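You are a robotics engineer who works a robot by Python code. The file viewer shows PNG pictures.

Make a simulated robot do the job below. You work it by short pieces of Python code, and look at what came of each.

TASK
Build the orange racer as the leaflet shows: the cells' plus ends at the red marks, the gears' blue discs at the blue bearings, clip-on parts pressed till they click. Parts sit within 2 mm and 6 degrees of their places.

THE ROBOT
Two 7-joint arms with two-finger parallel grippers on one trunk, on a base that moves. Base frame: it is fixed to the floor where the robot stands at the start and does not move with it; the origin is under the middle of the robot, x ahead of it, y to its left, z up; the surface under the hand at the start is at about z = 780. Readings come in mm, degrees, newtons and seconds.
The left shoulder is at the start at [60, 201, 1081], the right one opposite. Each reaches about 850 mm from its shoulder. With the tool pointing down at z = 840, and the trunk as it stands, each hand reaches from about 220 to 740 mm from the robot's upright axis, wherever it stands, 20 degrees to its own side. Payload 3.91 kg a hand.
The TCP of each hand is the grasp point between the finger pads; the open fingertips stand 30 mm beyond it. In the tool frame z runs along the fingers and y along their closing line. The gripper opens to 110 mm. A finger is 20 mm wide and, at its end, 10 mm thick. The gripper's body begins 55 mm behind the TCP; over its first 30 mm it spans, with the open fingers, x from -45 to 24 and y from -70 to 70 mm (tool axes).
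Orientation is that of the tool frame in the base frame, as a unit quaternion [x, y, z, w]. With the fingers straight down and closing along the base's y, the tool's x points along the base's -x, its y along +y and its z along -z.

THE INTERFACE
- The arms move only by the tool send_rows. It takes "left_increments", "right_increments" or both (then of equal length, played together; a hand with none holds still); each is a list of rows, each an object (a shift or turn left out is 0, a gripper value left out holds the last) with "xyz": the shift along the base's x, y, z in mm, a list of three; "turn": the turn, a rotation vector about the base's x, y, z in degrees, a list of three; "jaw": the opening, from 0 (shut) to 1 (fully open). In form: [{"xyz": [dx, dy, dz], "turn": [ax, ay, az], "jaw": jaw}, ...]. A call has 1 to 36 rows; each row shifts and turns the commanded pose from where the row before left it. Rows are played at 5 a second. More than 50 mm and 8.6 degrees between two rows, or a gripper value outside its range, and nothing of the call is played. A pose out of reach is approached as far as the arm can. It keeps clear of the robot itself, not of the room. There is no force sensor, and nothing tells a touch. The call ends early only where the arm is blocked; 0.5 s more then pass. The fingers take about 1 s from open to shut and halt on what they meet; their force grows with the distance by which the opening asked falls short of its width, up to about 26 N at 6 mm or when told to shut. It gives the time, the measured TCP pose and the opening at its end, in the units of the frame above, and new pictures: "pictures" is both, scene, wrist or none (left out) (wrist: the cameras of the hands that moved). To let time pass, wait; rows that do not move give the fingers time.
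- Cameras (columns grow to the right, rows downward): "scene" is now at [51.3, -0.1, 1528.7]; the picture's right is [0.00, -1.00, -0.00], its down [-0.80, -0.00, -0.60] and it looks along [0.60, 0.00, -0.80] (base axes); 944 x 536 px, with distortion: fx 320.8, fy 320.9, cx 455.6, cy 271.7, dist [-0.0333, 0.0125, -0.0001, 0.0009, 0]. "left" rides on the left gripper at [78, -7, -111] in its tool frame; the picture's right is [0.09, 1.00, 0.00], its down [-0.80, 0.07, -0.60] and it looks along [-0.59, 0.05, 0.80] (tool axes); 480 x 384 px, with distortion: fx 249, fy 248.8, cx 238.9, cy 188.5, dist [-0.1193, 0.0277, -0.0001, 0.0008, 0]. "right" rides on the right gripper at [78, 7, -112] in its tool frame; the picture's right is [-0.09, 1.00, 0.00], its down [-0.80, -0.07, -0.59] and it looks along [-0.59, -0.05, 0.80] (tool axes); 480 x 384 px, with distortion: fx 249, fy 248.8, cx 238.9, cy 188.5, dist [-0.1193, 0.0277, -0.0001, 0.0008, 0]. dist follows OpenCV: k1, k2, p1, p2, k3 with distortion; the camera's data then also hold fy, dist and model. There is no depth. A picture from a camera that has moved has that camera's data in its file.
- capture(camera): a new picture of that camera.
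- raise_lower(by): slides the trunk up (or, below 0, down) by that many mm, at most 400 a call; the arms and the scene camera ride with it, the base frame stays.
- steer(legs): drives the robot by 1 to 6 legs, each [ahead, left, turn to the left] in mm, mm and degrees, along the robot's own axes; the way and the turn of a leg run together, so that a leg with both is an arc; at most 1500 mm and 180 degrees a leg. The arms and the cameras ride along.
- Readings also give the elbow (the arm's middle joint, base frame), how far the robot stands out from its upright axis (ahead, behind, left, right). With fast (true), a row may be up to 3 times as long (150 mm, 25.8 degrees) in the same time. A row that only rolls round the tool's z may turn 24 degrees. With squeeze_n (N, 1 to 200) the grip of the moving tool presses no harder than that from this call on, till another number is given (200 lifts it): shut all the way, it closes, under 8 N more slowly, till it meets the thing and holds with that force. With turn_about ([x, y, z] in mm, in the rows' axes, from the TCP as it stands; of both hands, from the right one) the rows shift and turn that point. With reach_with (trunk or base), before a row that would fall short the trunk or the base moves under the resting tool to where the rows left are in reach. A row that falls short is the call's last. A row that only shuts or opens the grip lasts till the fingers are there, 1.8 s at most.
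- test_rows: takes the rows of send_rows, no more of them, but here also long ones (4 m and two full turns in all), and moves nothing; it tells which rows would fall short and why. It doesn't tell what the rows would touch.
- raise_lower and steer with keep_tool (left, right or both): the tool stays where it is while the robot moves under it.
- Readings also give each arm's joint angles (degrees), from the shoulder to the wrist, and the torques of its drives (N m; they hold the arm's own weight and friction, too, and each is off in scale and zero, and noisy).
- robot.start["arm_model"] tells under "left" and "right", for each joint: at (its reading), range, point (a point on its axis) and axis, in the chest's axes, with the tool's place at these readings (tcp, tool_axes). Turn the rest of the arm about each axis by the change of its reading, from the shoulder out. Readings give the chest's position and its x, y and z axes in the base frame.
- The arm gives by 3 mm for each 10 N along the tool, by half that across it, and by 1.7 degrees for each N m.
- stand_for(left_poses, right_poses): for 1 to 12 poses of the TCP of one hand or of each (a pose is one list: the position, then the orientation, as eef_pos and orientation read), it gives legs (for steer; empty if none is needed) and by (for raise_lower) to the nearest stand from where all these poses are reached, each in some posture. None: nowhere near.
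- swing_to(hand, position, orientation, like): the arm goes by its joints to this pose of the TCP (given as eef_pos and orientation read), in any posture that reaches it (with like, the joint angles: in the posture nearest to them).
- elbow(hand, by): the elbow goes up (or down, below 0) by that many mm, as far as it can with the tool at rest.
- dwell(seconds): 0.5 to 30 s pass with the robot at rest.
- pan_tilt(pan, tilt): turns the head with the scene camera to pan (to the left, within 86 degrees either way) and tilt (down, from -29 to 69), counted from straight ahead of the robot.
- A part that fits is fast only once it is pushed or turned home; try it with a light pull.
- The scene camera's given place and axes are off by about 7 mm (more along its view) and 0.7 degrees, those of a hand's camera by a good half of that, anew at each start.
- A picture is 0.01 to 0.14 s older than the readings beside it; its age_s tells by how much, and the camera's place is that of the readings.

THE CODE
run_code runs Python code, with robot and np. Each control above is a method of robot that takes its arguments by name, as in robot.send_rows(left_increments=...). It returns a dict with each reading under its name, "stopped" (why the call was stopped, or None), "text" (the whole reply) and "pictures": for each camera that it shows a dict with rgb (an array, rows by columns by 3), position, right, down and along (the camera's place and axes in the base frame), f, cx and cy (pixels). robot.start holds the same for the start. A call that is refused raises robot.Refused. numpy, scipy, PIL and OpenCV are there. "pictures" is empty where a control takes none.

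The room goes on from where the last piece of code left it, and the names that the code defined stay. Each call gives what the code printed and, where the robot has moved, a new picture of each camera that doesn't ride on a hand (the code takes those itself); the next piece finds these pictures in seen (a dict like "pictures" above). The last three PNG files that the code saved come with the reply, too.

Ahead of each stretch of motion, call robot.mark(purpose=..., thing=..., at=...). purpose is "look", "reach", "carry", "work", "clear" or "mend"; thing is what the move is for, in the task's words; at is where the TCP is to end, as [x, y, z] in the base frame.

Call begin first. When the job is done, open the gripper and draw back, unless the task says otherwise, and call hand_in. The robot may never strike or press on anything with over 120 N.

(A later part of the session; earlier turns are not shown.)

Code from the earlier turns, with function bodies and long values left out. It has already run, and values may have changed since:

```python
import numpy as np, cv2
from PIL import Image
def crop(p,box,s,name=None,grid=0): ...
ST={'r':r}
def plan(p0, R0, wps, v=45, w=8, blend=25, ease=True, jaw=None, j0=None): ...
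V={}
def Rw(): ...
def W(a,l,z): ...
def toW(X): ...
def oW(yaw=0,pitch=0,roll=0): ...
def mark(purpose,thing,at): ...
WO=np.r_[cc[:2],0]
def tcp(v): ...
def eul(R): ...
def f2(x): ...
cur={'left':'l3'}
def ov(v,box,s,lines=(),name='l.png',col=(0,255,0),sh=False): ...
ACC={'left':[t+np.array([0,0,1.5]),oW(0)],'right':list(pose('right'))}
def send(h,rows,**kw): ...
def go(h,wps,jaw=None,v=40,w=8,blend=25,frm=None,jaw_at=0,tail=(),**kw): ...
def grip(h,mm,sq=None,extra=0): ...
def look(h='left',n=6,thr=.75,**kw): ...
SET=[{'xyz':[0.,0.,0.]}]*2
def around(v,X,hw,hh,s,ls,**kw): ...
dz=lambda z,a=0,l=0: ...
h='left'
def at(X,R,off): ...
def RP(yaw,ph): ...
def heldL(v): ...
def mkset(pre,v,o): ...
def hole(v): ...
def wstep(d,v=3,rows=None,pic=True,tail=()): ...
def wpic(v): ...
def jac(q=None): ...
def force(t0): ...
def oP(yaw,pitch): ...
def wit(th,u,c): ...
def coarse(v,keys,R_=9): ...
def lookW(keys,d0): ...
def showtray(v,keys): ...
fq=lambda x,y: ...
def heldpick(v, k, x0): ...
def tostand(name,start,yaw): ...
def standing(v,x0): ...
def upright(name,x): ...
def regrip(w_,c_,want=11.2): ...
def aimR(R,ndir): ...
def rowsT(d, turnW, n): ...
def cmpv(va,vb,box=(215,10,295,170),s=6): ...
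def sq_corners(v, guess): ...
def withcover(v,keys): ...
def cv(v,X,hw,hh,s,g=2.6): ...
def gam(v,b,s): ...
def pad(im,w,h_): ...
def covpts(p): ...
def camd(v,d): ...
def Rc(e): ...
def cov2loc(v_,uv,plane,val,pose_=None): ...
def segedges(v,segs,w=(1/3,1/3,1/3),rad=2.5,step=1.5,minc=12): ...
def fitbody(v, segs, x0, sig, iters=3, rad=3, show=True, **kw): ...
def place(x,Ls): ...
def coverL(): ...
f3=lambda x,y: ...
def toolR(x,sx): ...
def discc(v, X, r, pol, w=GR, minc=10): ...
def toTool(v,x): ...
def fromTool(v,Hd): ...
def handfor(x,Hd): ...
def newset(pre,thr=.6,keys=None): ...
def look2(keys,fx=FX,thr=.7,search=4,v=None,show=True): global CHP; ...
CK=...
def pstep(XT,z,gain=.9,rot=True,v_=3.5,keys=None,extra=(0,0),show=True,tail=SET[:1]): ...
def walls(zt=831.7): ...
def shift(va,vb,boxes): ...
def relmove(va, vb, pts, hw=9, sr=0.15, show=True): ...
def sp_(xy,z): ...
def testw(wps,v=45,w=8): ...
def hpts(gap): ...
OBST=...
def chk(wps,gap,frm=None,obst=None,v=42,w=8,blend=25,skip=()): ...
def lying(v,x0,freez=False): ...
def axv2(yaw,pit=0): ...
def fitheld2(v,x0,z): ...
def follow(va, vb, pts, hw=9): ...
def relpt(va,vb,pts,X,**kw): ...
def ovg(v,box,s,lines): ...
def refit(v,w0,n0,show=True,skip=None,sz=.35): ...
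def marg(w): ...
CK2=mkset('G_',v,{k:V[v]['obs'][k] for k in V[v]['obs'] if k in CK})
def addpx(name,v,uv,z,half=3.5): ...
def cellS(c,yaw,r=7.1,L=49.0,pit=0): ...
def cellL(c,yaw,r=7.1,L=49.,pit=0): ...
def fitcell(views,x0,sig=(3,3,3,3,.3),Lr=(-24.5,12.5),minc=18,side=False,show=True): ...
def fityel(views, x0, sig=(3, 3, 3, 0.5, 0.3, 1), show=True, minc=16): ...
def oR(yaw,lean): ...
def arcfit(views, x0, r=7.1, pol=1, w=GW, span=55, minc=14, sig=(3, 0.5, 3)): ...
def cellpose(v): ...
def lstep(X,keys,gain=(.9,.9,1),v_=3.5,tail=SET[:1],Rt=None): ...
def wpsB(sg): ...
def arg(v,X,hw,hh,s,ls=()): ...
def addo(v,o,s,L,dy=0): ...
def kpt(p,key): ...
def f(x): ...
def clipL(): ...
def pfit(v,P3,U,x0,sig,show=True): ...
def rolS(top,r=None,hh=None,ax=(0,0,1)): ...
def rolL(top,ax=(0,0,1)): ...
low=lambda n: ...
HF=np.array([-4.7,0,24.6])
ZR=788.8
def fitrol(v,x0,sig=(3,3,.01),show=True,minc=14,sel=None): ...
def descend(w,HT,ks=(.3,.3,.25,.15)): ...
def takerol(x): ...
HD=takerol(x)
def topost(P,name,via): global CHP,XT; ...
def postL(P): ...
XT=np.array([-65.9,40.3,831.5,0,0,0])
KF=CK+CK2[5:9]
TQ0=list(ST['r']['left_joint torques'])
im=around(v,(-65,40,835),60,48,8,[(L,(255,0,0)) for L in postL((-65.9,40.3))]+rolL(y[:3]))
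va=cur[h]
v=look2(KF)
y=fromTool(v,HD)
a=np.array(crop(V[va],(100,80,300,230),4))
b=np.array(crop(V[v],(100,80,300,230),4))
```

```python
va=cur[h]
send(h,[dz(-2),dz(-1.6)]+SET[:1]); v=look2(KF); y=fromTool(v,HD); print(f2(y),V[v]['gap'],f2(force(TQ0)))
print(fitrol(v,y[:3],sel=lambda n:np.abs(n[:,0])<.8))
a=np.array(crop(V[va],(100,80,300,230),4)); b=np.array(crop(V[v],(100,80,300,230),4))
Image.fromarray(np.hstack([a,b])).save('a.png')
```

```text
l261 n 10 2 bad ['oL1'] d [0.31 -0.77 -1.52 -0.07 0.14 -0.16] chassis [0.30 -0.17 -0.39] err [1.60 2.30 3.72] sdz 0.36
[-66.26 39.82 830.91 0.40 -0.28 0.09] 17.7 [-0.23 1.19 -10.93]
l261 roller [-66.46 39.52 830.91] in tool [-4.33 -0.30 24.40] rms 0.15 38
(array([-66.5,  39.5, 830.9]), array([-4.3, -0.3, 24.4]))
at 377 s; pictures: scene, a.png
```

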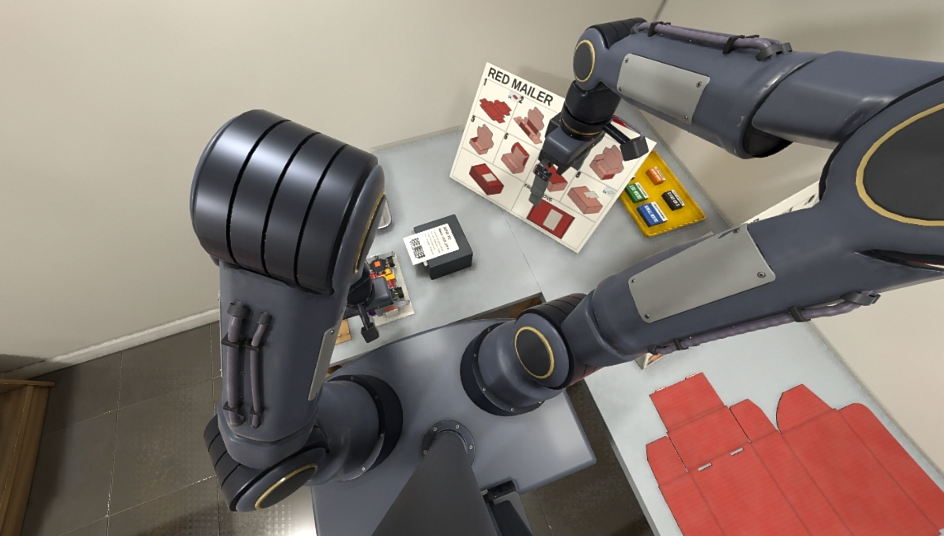

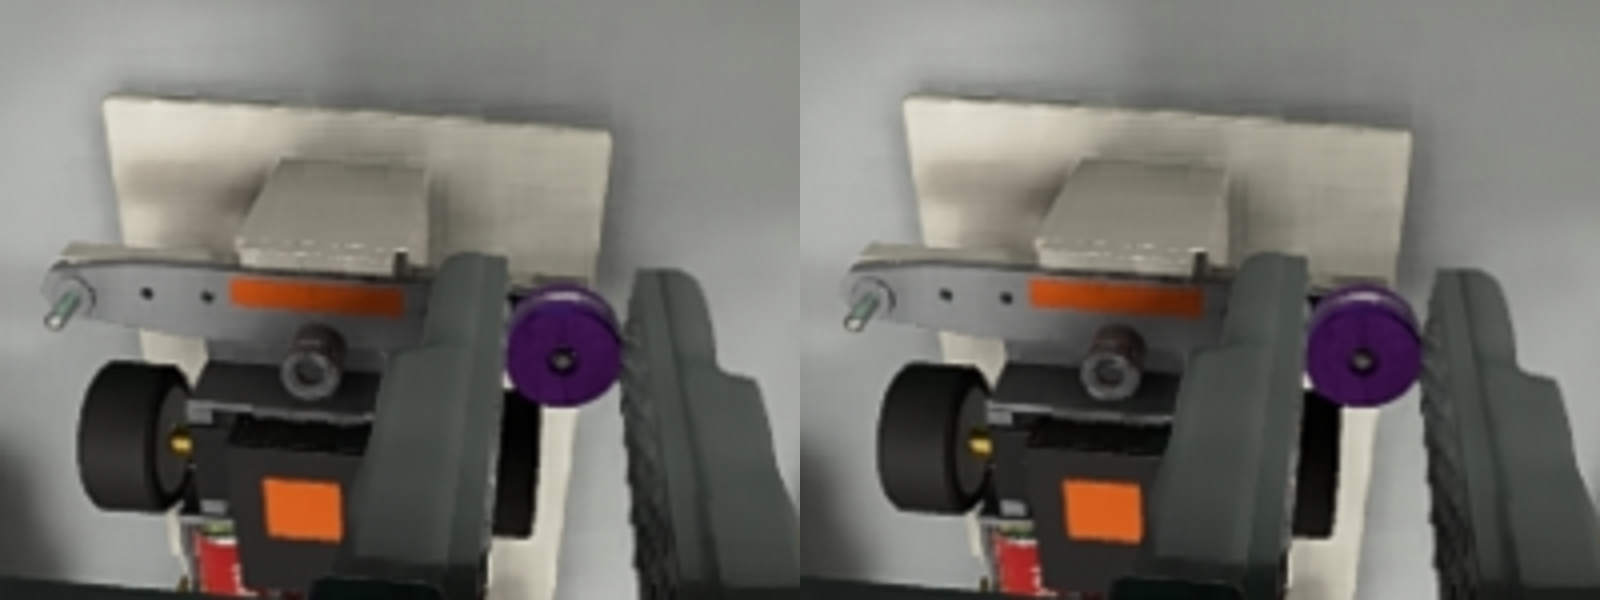

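```python
va=cur[h]
mark('work','first roller: light pull to check it',ACC[h][0]+[0,0,5.5])
send(h,[dz(3),dz(2.6)]+SET); v=look2(KF); y=fromTool(v,HD); print(f2(y),V[v]['gap'],f2(force(TQ0)))
a=np.array(crop(V[va],(100,80,300,230),4)); b=np.array(crop(V[v],(100,80,300,230),4))
a2=np.array(crop(V[va],(220,140,270,190),16)); b2=np.array(crop(V[v],(220,140,270,190),16))
Image.fromarray(np.vstack([np.hstack([a,b]),np.hstack([a2,b2])])).save('a.png')
```

```text
l262 n 10 2 bad ['oL1'] d [0.18 0.84 -1.77 0.01 0.11 -0.10] chassis [0.64 -0.38 -0.78] err [2.14 2.50 -1.13] sdz 0.37
[-66.48 39.88 831.62 0.62 0.10 0.34] 17.7 [0.01 0.11 -0.82]
at 378 s; pictures: scene, a.png
```

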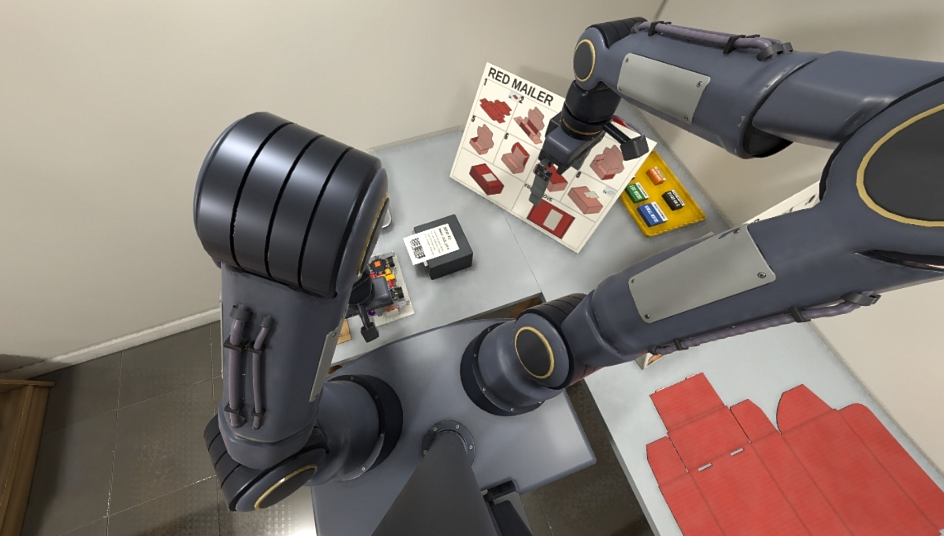

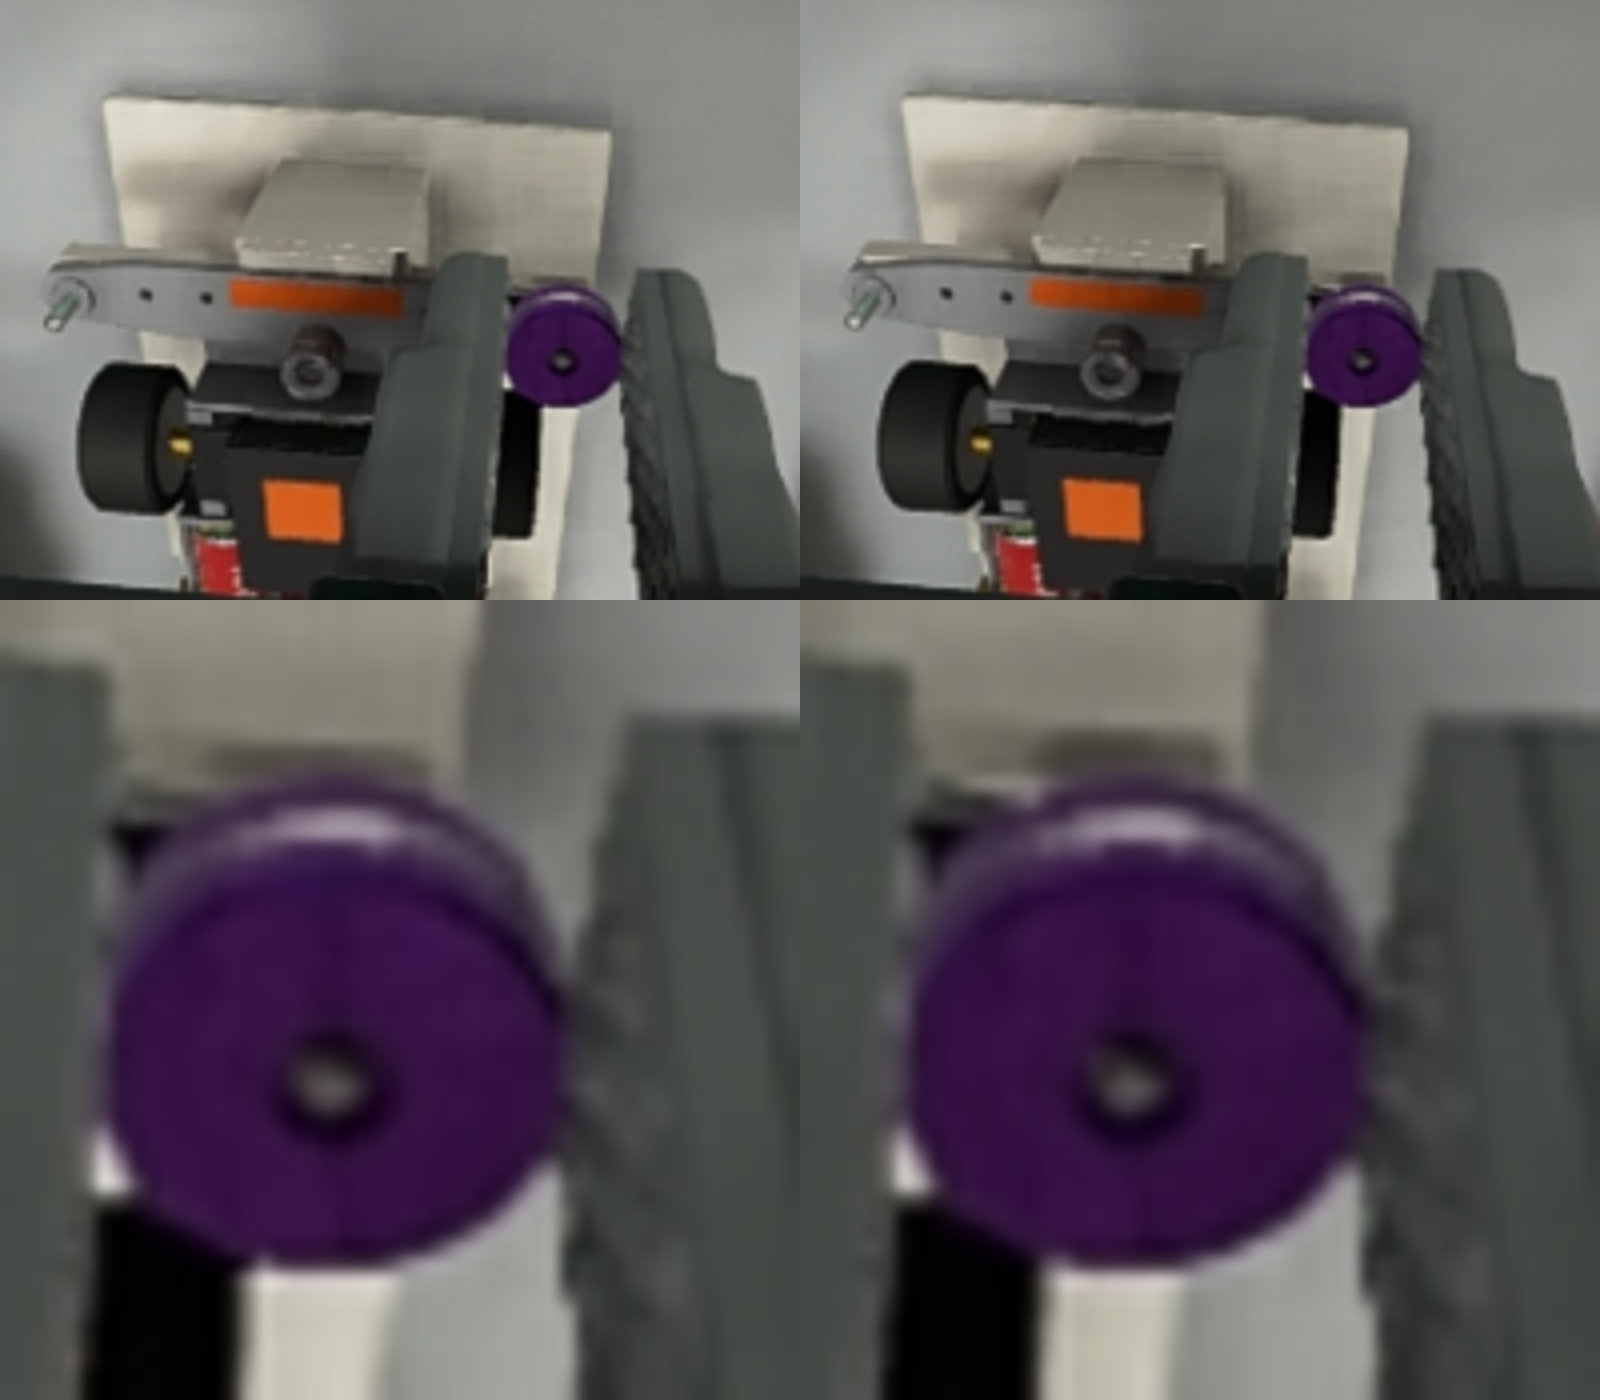

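```python
def feat(v,box,z,n=12,md=8):
    g=V[v]['f32'].mean(2).astype(np.float32); m=np.zeros(g.shape,np.uint8); m[box[1]:box[3],box[0]:box[2]]=1
    c=cv2.goodFeaturesToTrack(g,n,.05,md,mask=m,blockSize=5)
    return [(float(p[0]),float(p[1]),z) for p in c[:,0]]
stat=feat('l261',(305,90,455,215),785,16)+[(127,105,781),(252,113,781),(80,170,850),(50,222,852)]
relmove('l261','l262',stat)
chs=[(137,154,821),(152,155,821),(159,152,821),(176,173,830),(166,201,840),(185,202,840),(168,214,840),(185,214,840),(114,161,830)]
relmove('l261','l262',chs,hw=5)
print(V['l261']['tcp']-V['l262']['tcp'])
```

```text
n 20 move [0.29 0.32 0.91] rot [0.27 0.09 -0.07] sd [0.08 0.11 0.08] rms px 0.12
n 9 move [-0.14 0.06 0.27] rot [-0.09 0.02 0.15] sd [0.21 0.11 0.26] rms px 0.15
[-0.7  1.6 -1. ]
at 378 s; pictures: none, as the robot has not moved
```

```python
send(h,[dz(1.6)]+SET); v=look2(KF); y=fromTool(v,HD); print(f2(y),V[v]['gap'],f2(force(TQ0)))
relmove('l261',v,stat); relmove('l261',v,chs,hw=5)
va='l261'
a=np.array(crop(V[va],(100,80,300,230),4)); b=np.array(crop(V[v],(100,80,300,230),4))
a2=np.array(crop(V[va],(220,140,270,190),16)); b2=np.array(crop(V[v],(220,140,270,190),16))
Image.fromarray(np.vstack([np.hstack([a,b]),np.hstack([a2,b2])])).save('a.png')
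```

```text
l263 n 10 2 bad ['oL0', 'bfR'] d [1.01 -0.59 -4.02 0.09 0.01 -0.14] chassis [0.84 -0.34 -0.66] err [1.86 2.48 -1.88] sdz 0.39
[-66.85 39.99 832.48 0.46 0.03 0.45] 17.7 [-0.53 0.65 1.83]
n 20 move [0.21 0.34 2.40] rot [0.37 0.12 -0.03] sd [0.10 0.12 0.13] rms px 0.25
n 8 move [-0.26 0.07 0.58] rot [-0.04 -0.11 -0.02] sd [0.22 0.12 0.28] rms px 0.09
at 378 s; pictures: scene, a.png
```

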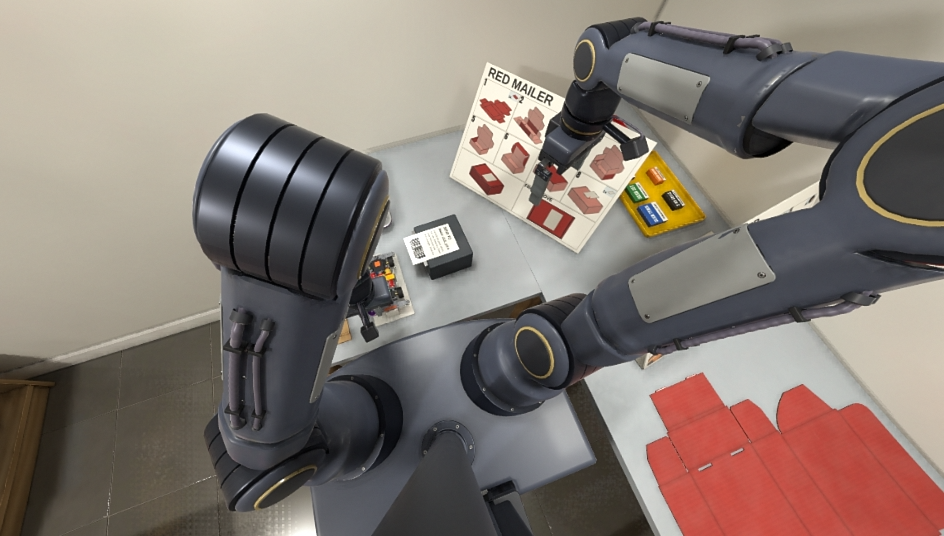

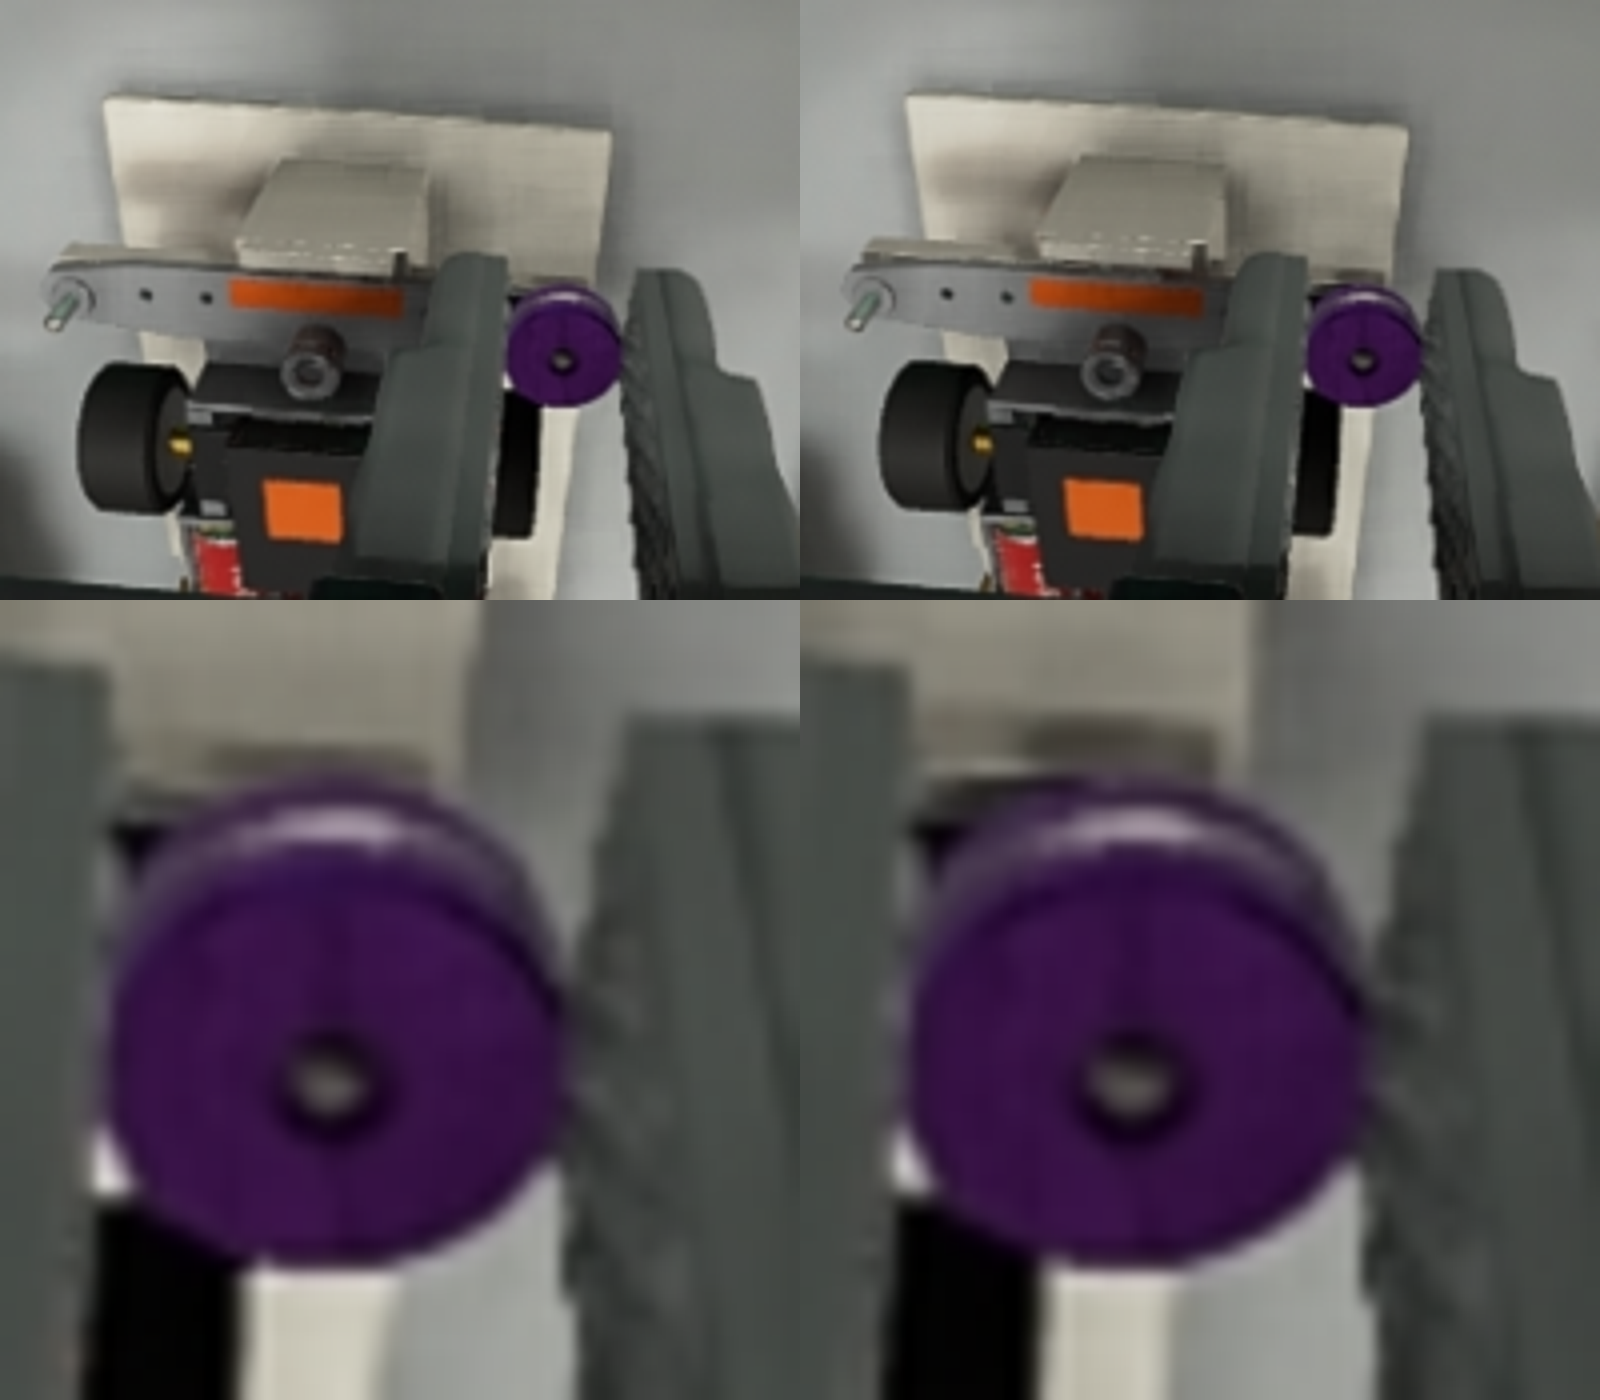

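```python
print([ (k,f2(toW(V[k]['tcp'])),round(eul(tcp(k)[1])[0])) for k in V if k[0]=='l' and k[1:].isdigit() and int(k[1:])>=236])
print({k:np.round(b,0).tolist() if not isinstance(b,tuple) else b for k,b in OBST.items()})
Image.fromarray(V['l243']['rgb']).resize((1200,960),Image.BICUBIC).save('a.png')
Image.fromarray(V['l254']['rgb']).resize((1200,960),Image.BICUBIC).save('b.png')
```

```text
[('l236', '[-2.01 34.63 862.10]', -180), ('l237', '[-0.11 34.33 859.80]', -180), ('l238', '[-1.11 33.88 860.30]', -179), ('l239', '[0.17 38.45 867.50]', -179), ('l240', '[-0.18 37.91 858.00]', -180), ('l241', '[-0.21 38.00 857.90]', -180), ('l242', '[0.95 42.31 872.90]', -180), ('l243', '[262.51 202.71 834.50]', 113), ('l244', '[261.23 200.89 822.90]', 113), ('l245', '[260.36 203.13 822.20]', 113), ('l246', '[-1.37 -0.91 882.40]', -179), ('l247', '[2.97 1.86 873.80]', 180), ('l248', '[0.14 -0.07 871.30]', -180), ('l249', '[1.59 0.96 867.30]', -180), ('l250', '[1.49 0.92 867.30]', -180), ('l251', '[-0.01 -0.55 871.20]', -180), ('l252', '[1.04 -0.82 868.10]', -180), ('l253', '[324.49 203.07 830.50]', 90), ('l254', '[324.81 202.44 813.30]', 90), ('l255', '[324.85 202.34 813.20]', 90), ('l256', '[-69.64 38.99 883.00]', 0), ('l257', '[-72.57 41.36 866.10]', 0), ('l258', '[-71.06 39.44 863.80]', 1), ('l259', '[-70.75 40.08 860.60]', 1), ('l260', '[-70.79 40.49 857.00]', 1), ('l261', '[-70.92 40.55 856.80]', 0), ('l262', '[-69.73 39.27 857.80]', 1), ('l263', '[-71.26 40.33 860.90]', 0)]
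{'disp': (-16, 111, -220, -105, 778, 852), 'lip': (-5, 90, -113, -96, 778, 852), 'label': (2, 79, -180, -76, 851, 852.5), 'bumpF': (-73, -58, -45, 45, 778, 831), 'bumpR': (58, 73, -45, 45, 778, 843), 'mid': (-58, 58, -31, 31, 778, 841), 'wheelsR': (29, 55, -38, 38, 814, 840), 'plate': (-85.5, 85.5, -47.5, 47.5, 778, 781.2), 'table': (-133, 500, -500, 260, 700, 778), 'cells': (-91, -38, 110, 160, 778, 798), 'board': (-97, 27, 107, 250, 778, 783), 'holders': (-90, 20, 112, 250, 778, 798), 'body': (92, 138, 100, 240, 778, 803), 'rimN': (150, 166, -60, 238, 795, 818), 'rimF': (380, 395, -60, 238, 795, 818), 'rimR': (155, 390, -66, -53, 795, 818), 'rimL': (155, 390, 230, 244, 795, 818), 'wheelsF': (-55, -29, -38, 38, 814, 840)}
at 378 s; pictures: a.png, b.png
```

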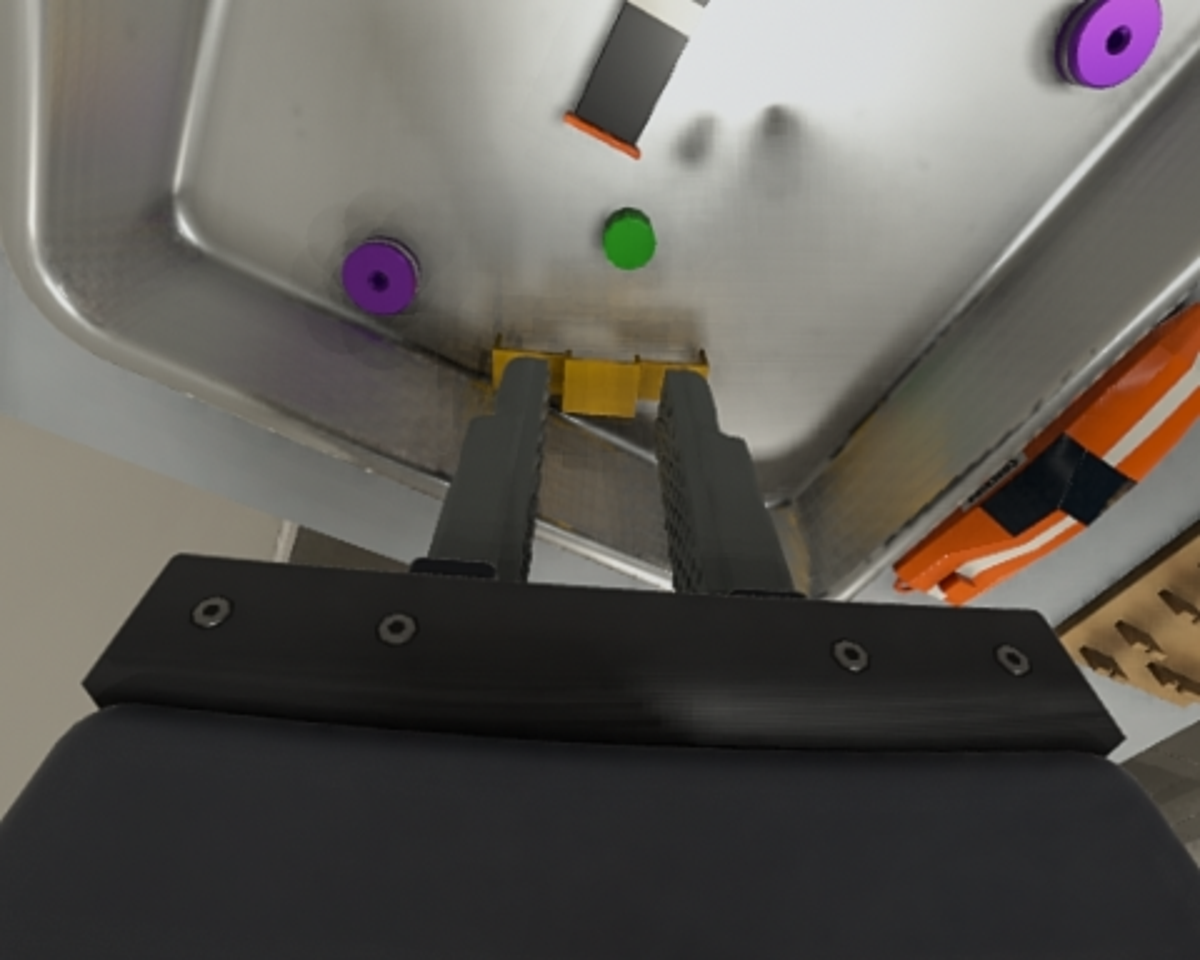

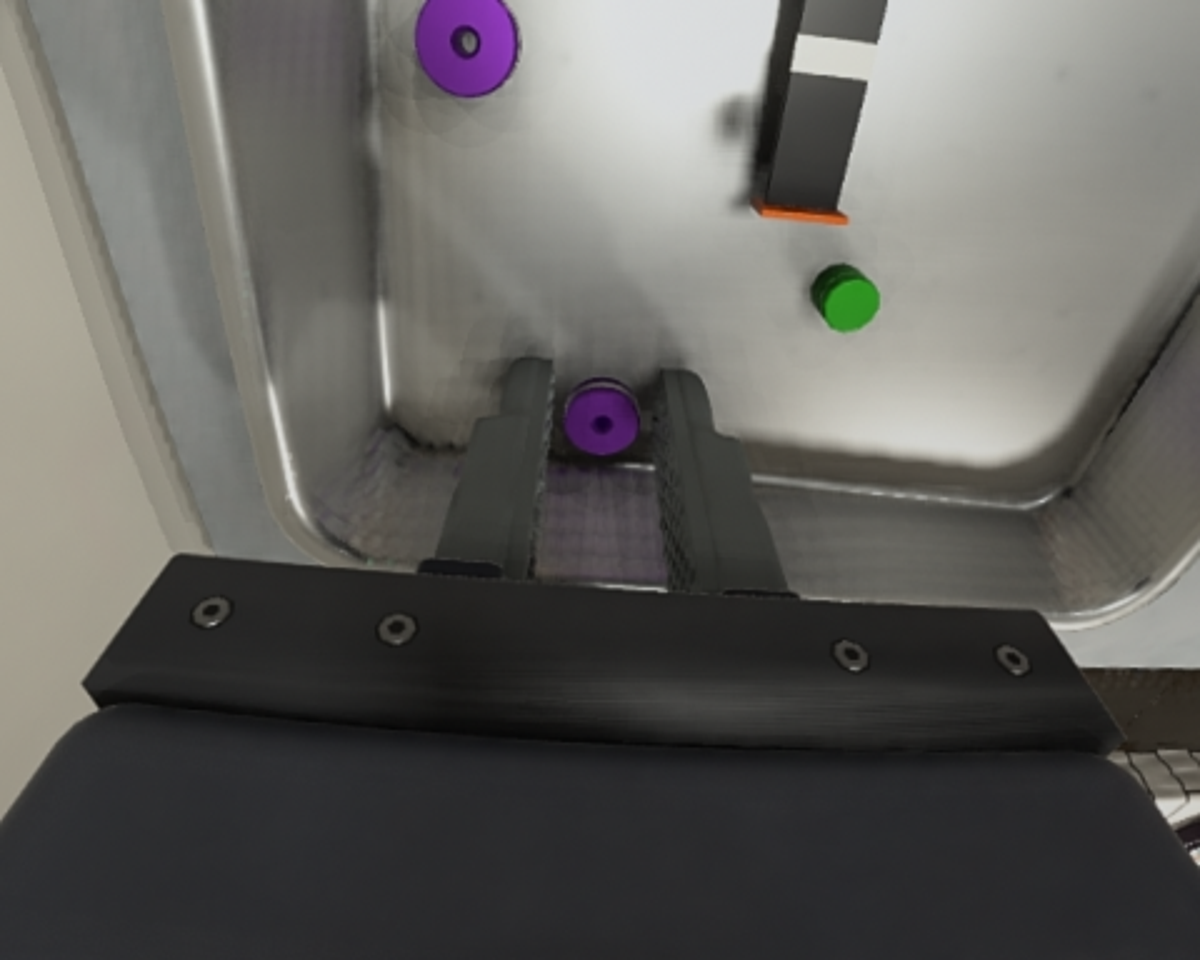

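```python
mark('clear','first roller',ACC[h][0]+[0,0,40])
send(h,[dz(-2.5),dz(-2.0)]+SET[:1])
grip(h,23.5)
v=look2(KF); print(V[v]['gap']); x,w=fitrol(v,(-66.4,39.8,831.2)); 
e_=Rw().apply([2,3.5,.5]); R4=(356,-23.5,ZR)
G=at(R4,oW(0),HF)-e_
p0,R0=ACC[h]
wps=[(p0+[0,0,45],R0),(W(40,25,905),oW(0)),(G+Rw().apply([-25,0,75]),oW(0)),(G+[0,0,45],oW(0)),(G+[0,0,19],oW(0))]
print(chk(wps,23.5,v=42,blend=20)); print(testw(wps) if 0 else '')
Image.fromarray(V[v]['rgb']).resize((1200,960),Image.BICUBIC).save('a.png')
```

```text
left W [-71.6  39.9 854.7] ypr [0.2 0.3 0.2] err [0.3 2.3 0.4] gap 23.8 q [-66.6, 54.2, -43.5, 136.2, 57.4, 20.3, -23.1] tq [-1.98, -6.86, -1.16, -1.46, 0.07, -0.22, 0.01] t 380.1
l264 n 8 2 bad ['bfR'] d [0.98 0.15 -0.27 -0.05 0.04 -0.21] chassis [0.39 -0.13 -0.27] err [1.21 2.72 0.17] sdz 0.48
23.8
l264 roller [-66.24 39.97 831.20] in tool [-5.04 -0.28 23.25] rms 0.15 59
{'bumpF': (-1.7, 'f'), 'mid': (3.3, 'f'), 'table': (22.4, 'f'), 'wheelsF': (6.3, 'f'), 'rimR': (4.3, 'f'), 'rimF': (20.0, 'f')}
at 380 s; pictures: scene, a.png
```

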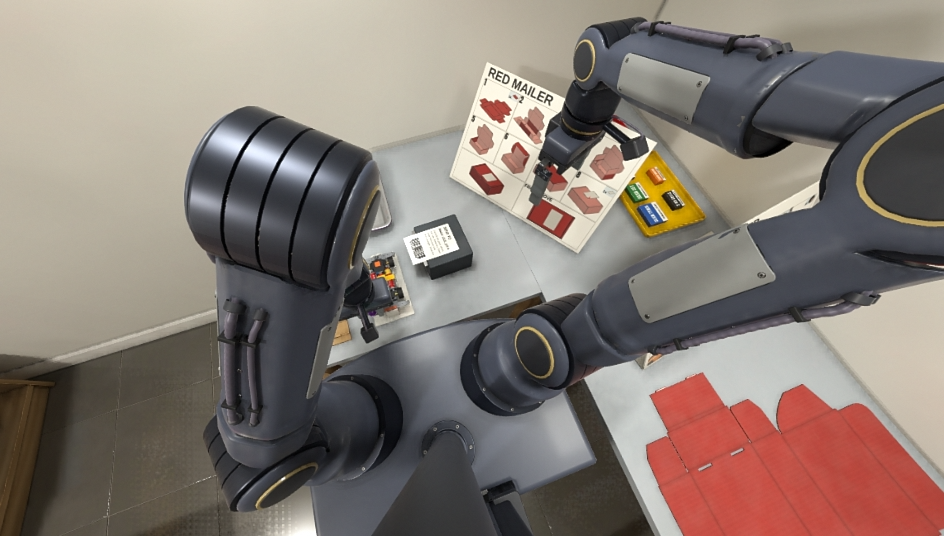

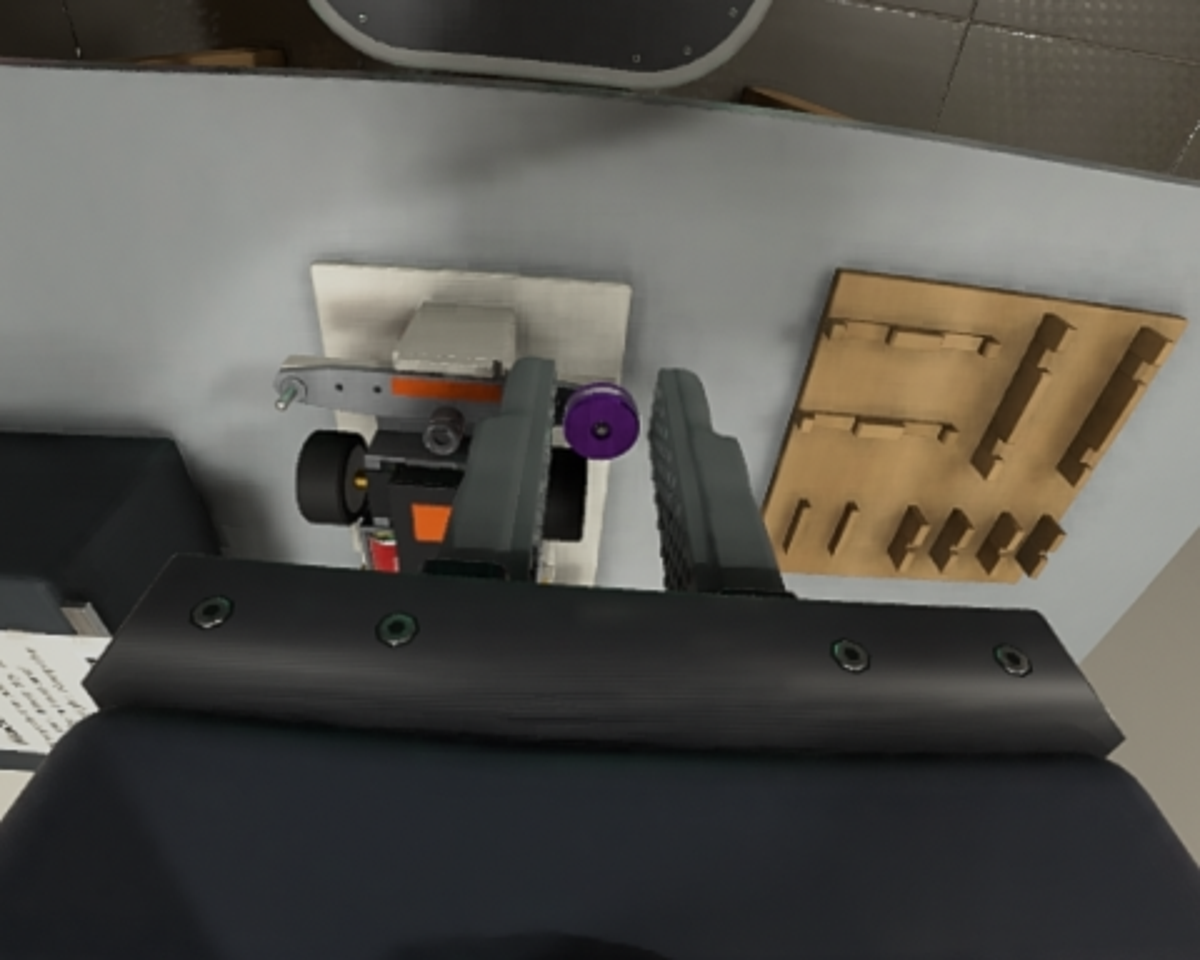

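```python
e_=Rw().apply([2,1.5,.5]); G=at(R4,oW(0),HF)-e_
wps=[(p0+[0,0,45],R0),(W(40,25,905),oW(0)),(G+Rw().apply([-25,2,75]),oW(0)),(G+[0,0,48],oW(0)),(G+[0,0,21],oW(0))]
mark('reach','second roller',G)
go(h,wps,v=44,blend=20,tail=SET)
v=look(h,quiet=True,only=()); x,w=fitrol(v,R4)
im=ov(v,(140,80,340,240),6,rolL(x),'a.png')
```

```text
left hand would fall short: row 12 (row 12: joint 4 at its end (1 is at the shoulder); short by 9.0 mm and 0.0 degrees; no clear posture reaches the last pose from here; it does with the base 100.0 mm ahead and 0.0 to the left; it does with the tool turned by [-10.0, -28.0, 0.0] degrees about the base axes; with reach_with the robot looks for a place from which the rows are in reach)
Traceback (most recent call last):
  File "code300", line 4, in <module>
    go(h,wps,v=44,blend=20,tail=SET)
    ~~^^^^^^^^^^^^^^^^^^^^^^^^^^^^^^
  File "code49", line 22, in go
    if 'every row' not in t: print(t); raise RuntimeError('reach')
                                       ^^^^^^^^^^^^^^^^^^^^^^^^^^^
RuntimeError: reach
at 380 s; pictures: scene
```

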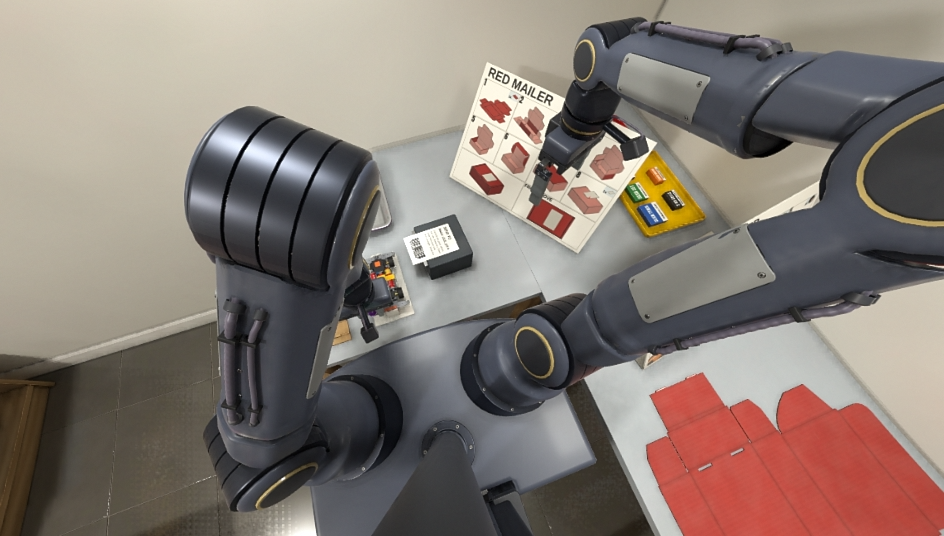

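```python
print(WO, Rw().as_euler('ZYX',degrees=True))
print(ST['r']['text'][:1800])
for R_ in [R4,(354,126,ZR),(202,78,ZR)]:
  for yaw in (0,45,90):
    G=at(R_,oW(yaw),HF)
    wps=[(p0+[0,0,45],R0),(W(40,25,905),oW(0)),(G+Rw().apply([-25,2,75]),oW(yaw)),(G+[0,0,48],oW(yaw)),(G,oW(yaw))]
    rows=plan(p0,R0,wps,v=44,w=8,blend=20)
    print(R_,yaw,len(rows),robot.test_rows(left_increments=rows[:36])['text'][:420])
```

```text
[ 462.8 -112.7    0. ] [-19.1   0.    0. ]
clock: 380.1
left_eef_pos: [408.1, -51.6, 854.7]
left_orientation: [0.164, 0.986, 0.002, 0.002]
left_finger_gap: 23.8
left_joint angles: [-66.6, 54.2, -43.5, 136.2, 57.4, 20.3, -23.1]
left_joint torques: [-1.98, -6.86, -1.16, -1.46, 0.07, -0.22, 0.01]
left_elbow: [295.2, -55.8, 1354.5]
right_eef_pos: [326.7, -454.8, 1079.6]
right_orientation: [-0.047, 0.999, -0.002, 0.0]
right_finger_gap: 109.9
right_joint angles: [-4.6, -4.1, -14.0, 112.9, -22.5, 69.0, -26.7]
right_joint torques: [-1.18, -4.1, 2.92, -4.03, -0.03, -0.04, -0.03]
right_elbow: [54.9, -346.4, 1396.6]
left joints allow a turn about the tool's z of: [270.0, -210.0]
trunk travel left (down, up): [-525.0, 65.0]
robot x, y, heading: [125.3, -34.1, -19.7]
stands out: [377.0, 287.0, 293.0, 398.0]
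chest position: [127.0, -35.0, 1079.3]
chest axes: [[0.9418, -0.3362, -0.001], [0.3362, 0.9418, 0.001], [0.0006, -0.0013, 1.0]]
head pan, tilt: [-19.1, 66.1]
(356, -23.5, 788.8) 0 14 left hand would fall short: row 13 (row 13: joint 4 at its end (1 is at the shoulder); short by 28.0 mm and 0.0 degrees; no clear posture reaches the last pose from here; it does with the base 100.0 mm ahead and 0.0 to the left; it does with the tool turned by [-10.0, -28.0, 0.0] degrees about the base axes; with reach_with the robot looks for a place from which the rows are in reach)
(356, -23.5, 788.8) 45 14 left hand would fall short: row 13 (row 13: joint 4 at its end (1 is at the shoulder); short by 38.0 mm and 0.0 degrees; no clear posture reaches the last pose from here; it does with the base 100.0 mm ahead and 0.0 to the left; it does with the tool turned by [-27.0, -13.0, 0.0] degrees about the base axes; with reach_with the robot looks for a place from which the rows are in reach)
(356, -23.5, 788.8) 90 18 left hand would fall short: row 16, 17 (row 16: joint 4 at its end (1 is at the shoulder); short by 6.0 mm and 1.0 degrees; no clear posture reaches the last pose from here; it does with the base 100.0 mm ahead and 0.0 to the left; it does with the tool turned by [-10.0, -28.0, 0.0] degrees about the base axes; with reach_with the robot looks for a place from which the rows are in reach)
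(354, 126, 788.8) 0 14 every row is in reach
(354, 126, 788.8) 45 14 every row is in reach
(354, 126, 788.8) 90 18 every row is in reach
(202, 78, 788.8) 0 10 every row is in reach
(202, 78, 788.8) 45 13 every row is in reach
(202, 78, 788.8) 90 18 every row is in reach
at 380 s; pictures: scene
```

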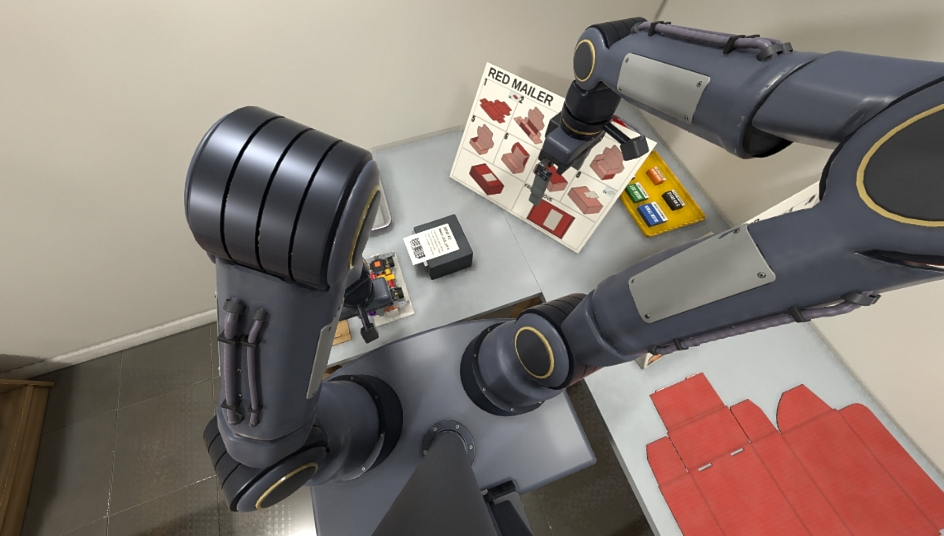

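```python
for pit in (10,-10): print(pit, f2(Rw().inv().apply(oW(0,pit).apply([0,0,1]))))
sg=1 if Rw().inv().apply(oW(0,10).apply([0,0,1]))[0]>0 else -1
for pit in (4,6,8,10,12,15):
  for da in (0,10):
    Rg=oW(0,sg*pit); G=at((356+da,-23.5,ZR),Rg,(-3,0,24.6))
    wps=[(p0+[0,0,45],R0),(W(40,25,905),oW(0)),(G+Rw().apply([-25,2,75]),Rg),(G+[0,0,48],Rg),(G,Rg)]
    rows=plan(p0,R0,wps,v=44,w=8,blend=20)
    print(pit,da,len(rows),robot.test_rows(left_increments=rows[:36])['text'][:150])
print(robot.start['arm_model']['left'])
```

```text
10 [0.17 -0.00 -0.98]
-10 [-0.17 0.00 -0.98]
4 0 14 every row is in reach
4 10 14 left hand would fall short: row 13 (row 13: joint 4 at its end (1 is at the shoulder); short by 10.0 mm and 0.0 degrees; no clear posture reaches the 
6 0 14 every row is in reach
6 10 14 every row is in reach
8 0 14 every row is in reach
8 10 14 every row is in reach
10 0 14 every row is in reach
10 10 14 every row is in reach
12 0 14 every row is in reach
12 10 14 every row is in reach
15 0 14 every row is in reach
15 10 14 every row is in reach
{'at': [-22.04, 22.27, 1.18, 96.41, -20.02, 70.62, 31.4], 'range': [[-129.0, 129.0], [-84.0, 118.0], [-147.0, 147.0], [2.0, 152.0], [-164.0, 164.0], [-115.0, 115.0], [-172.0, 172.0]], 'point': [[58.5, 146.4, -150.9], [58.3, 201.6, 0.3], [93.8, 220.3, 93.4], [176.5, 263.8, 310.8], [257.0, 214.7, 277.8], [428.0, 110.4, 207.8], [428.1, 110.4, 137.8]], 'axis': [[-0.0015, 0.3431, 0.9393], [0.3757, 0.8707, -0.3174], [-0.3499, -0.1839, -0.9186], [0.3933, 0.8611, -0.3222], [-0.8059, 0.4916, 0.33], [0.5211, 0.8535, 0.0009], [-0.0022, 0.0002, 1.0]], 'slides': [False, False, False, False, False, False, False], 'tcp': [428.4, 110.4, 2.8], 'tool_axes': [[-1.0, 0.0, -0.0022], [0.0, 1.0, -0.0002], [0.0022, -0.0002, -1.0]]}
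at 380 s; pictures: scene
```

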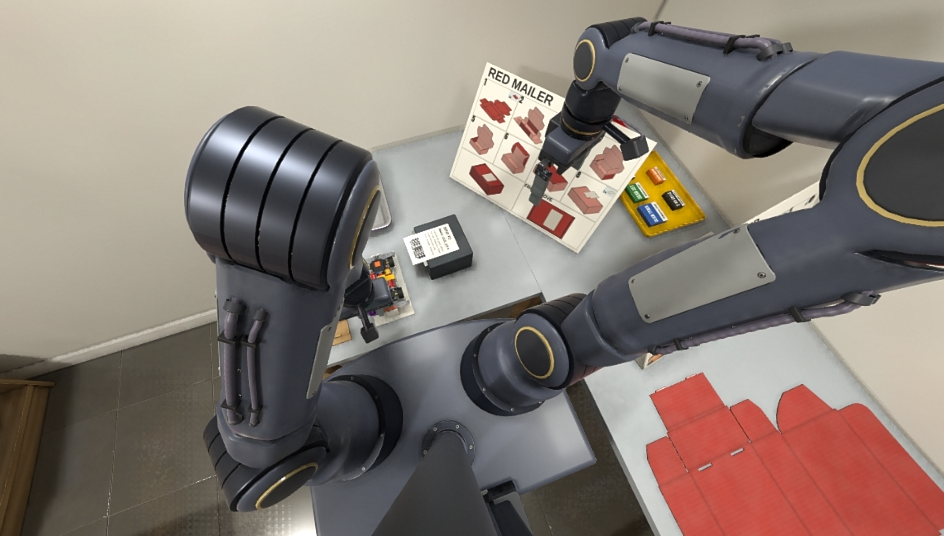

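```python
Rg=oW(0,8); HP=np.array([-4.5,0,25.2])
e_=Rw().apply([2,1.5,.5]); G=at(R4,Rg,HP)-e_
wps=[(p0+[0,0,45],R0),(W(40,25,905),oW(0,2)),(G+Rw().apply([-25,2,75]),Rg),(G+[0,0,48],Rg),(G+[0,0,21],Rg)]
print(chk(wps,23.5,v=42,blend=20))
pT,RT_=at((-66,-40,831.2),Rg,HP),Rg
print(robot.test_rows(left_increments=plan(p0,R0,[(p0+[0,0,45],R0),(pT+[0,0,45],Rg),(pT,Rg)],v=44,w=8,blend=20))['text'])
mark('reach','second roller',G)
go(h,wps,v=44,blend=20,tail=SET)
v=look(h,quiet=True,only=()); x,w=fitrol(v,R4)
im=ov(v,(140,80,340,240),6,rolL(x),'a.png')
```

```text
{'bumpF': (-1.7, 'f'), 'mid': (3.3, 'f'), 'table': (23.1, 'f'), 'wheelsF': (6.3, 'f'), 'rimR': (6.3, 'f'), 'rimF': (19.0, 'f')}
every row is in reach
left W [344.6 -20.  833.4] ypr [0.2 0.5 8.3] err [-1.4  5.  -0.2] gap 23.8 q [-27.5, 91.0, -56.4, 31.7, 38.3, 65.0, 7.7] tq [-6.58, -15.5, -1.36, -5.93, 0.05, -0.39, -0.02] t 383.1
l265 roller [354.18 -23.54 788.80] in tool [-3.02 -3.93 45.48] rms 0.19 53
at 383 s; pictures: scene, a.png
```

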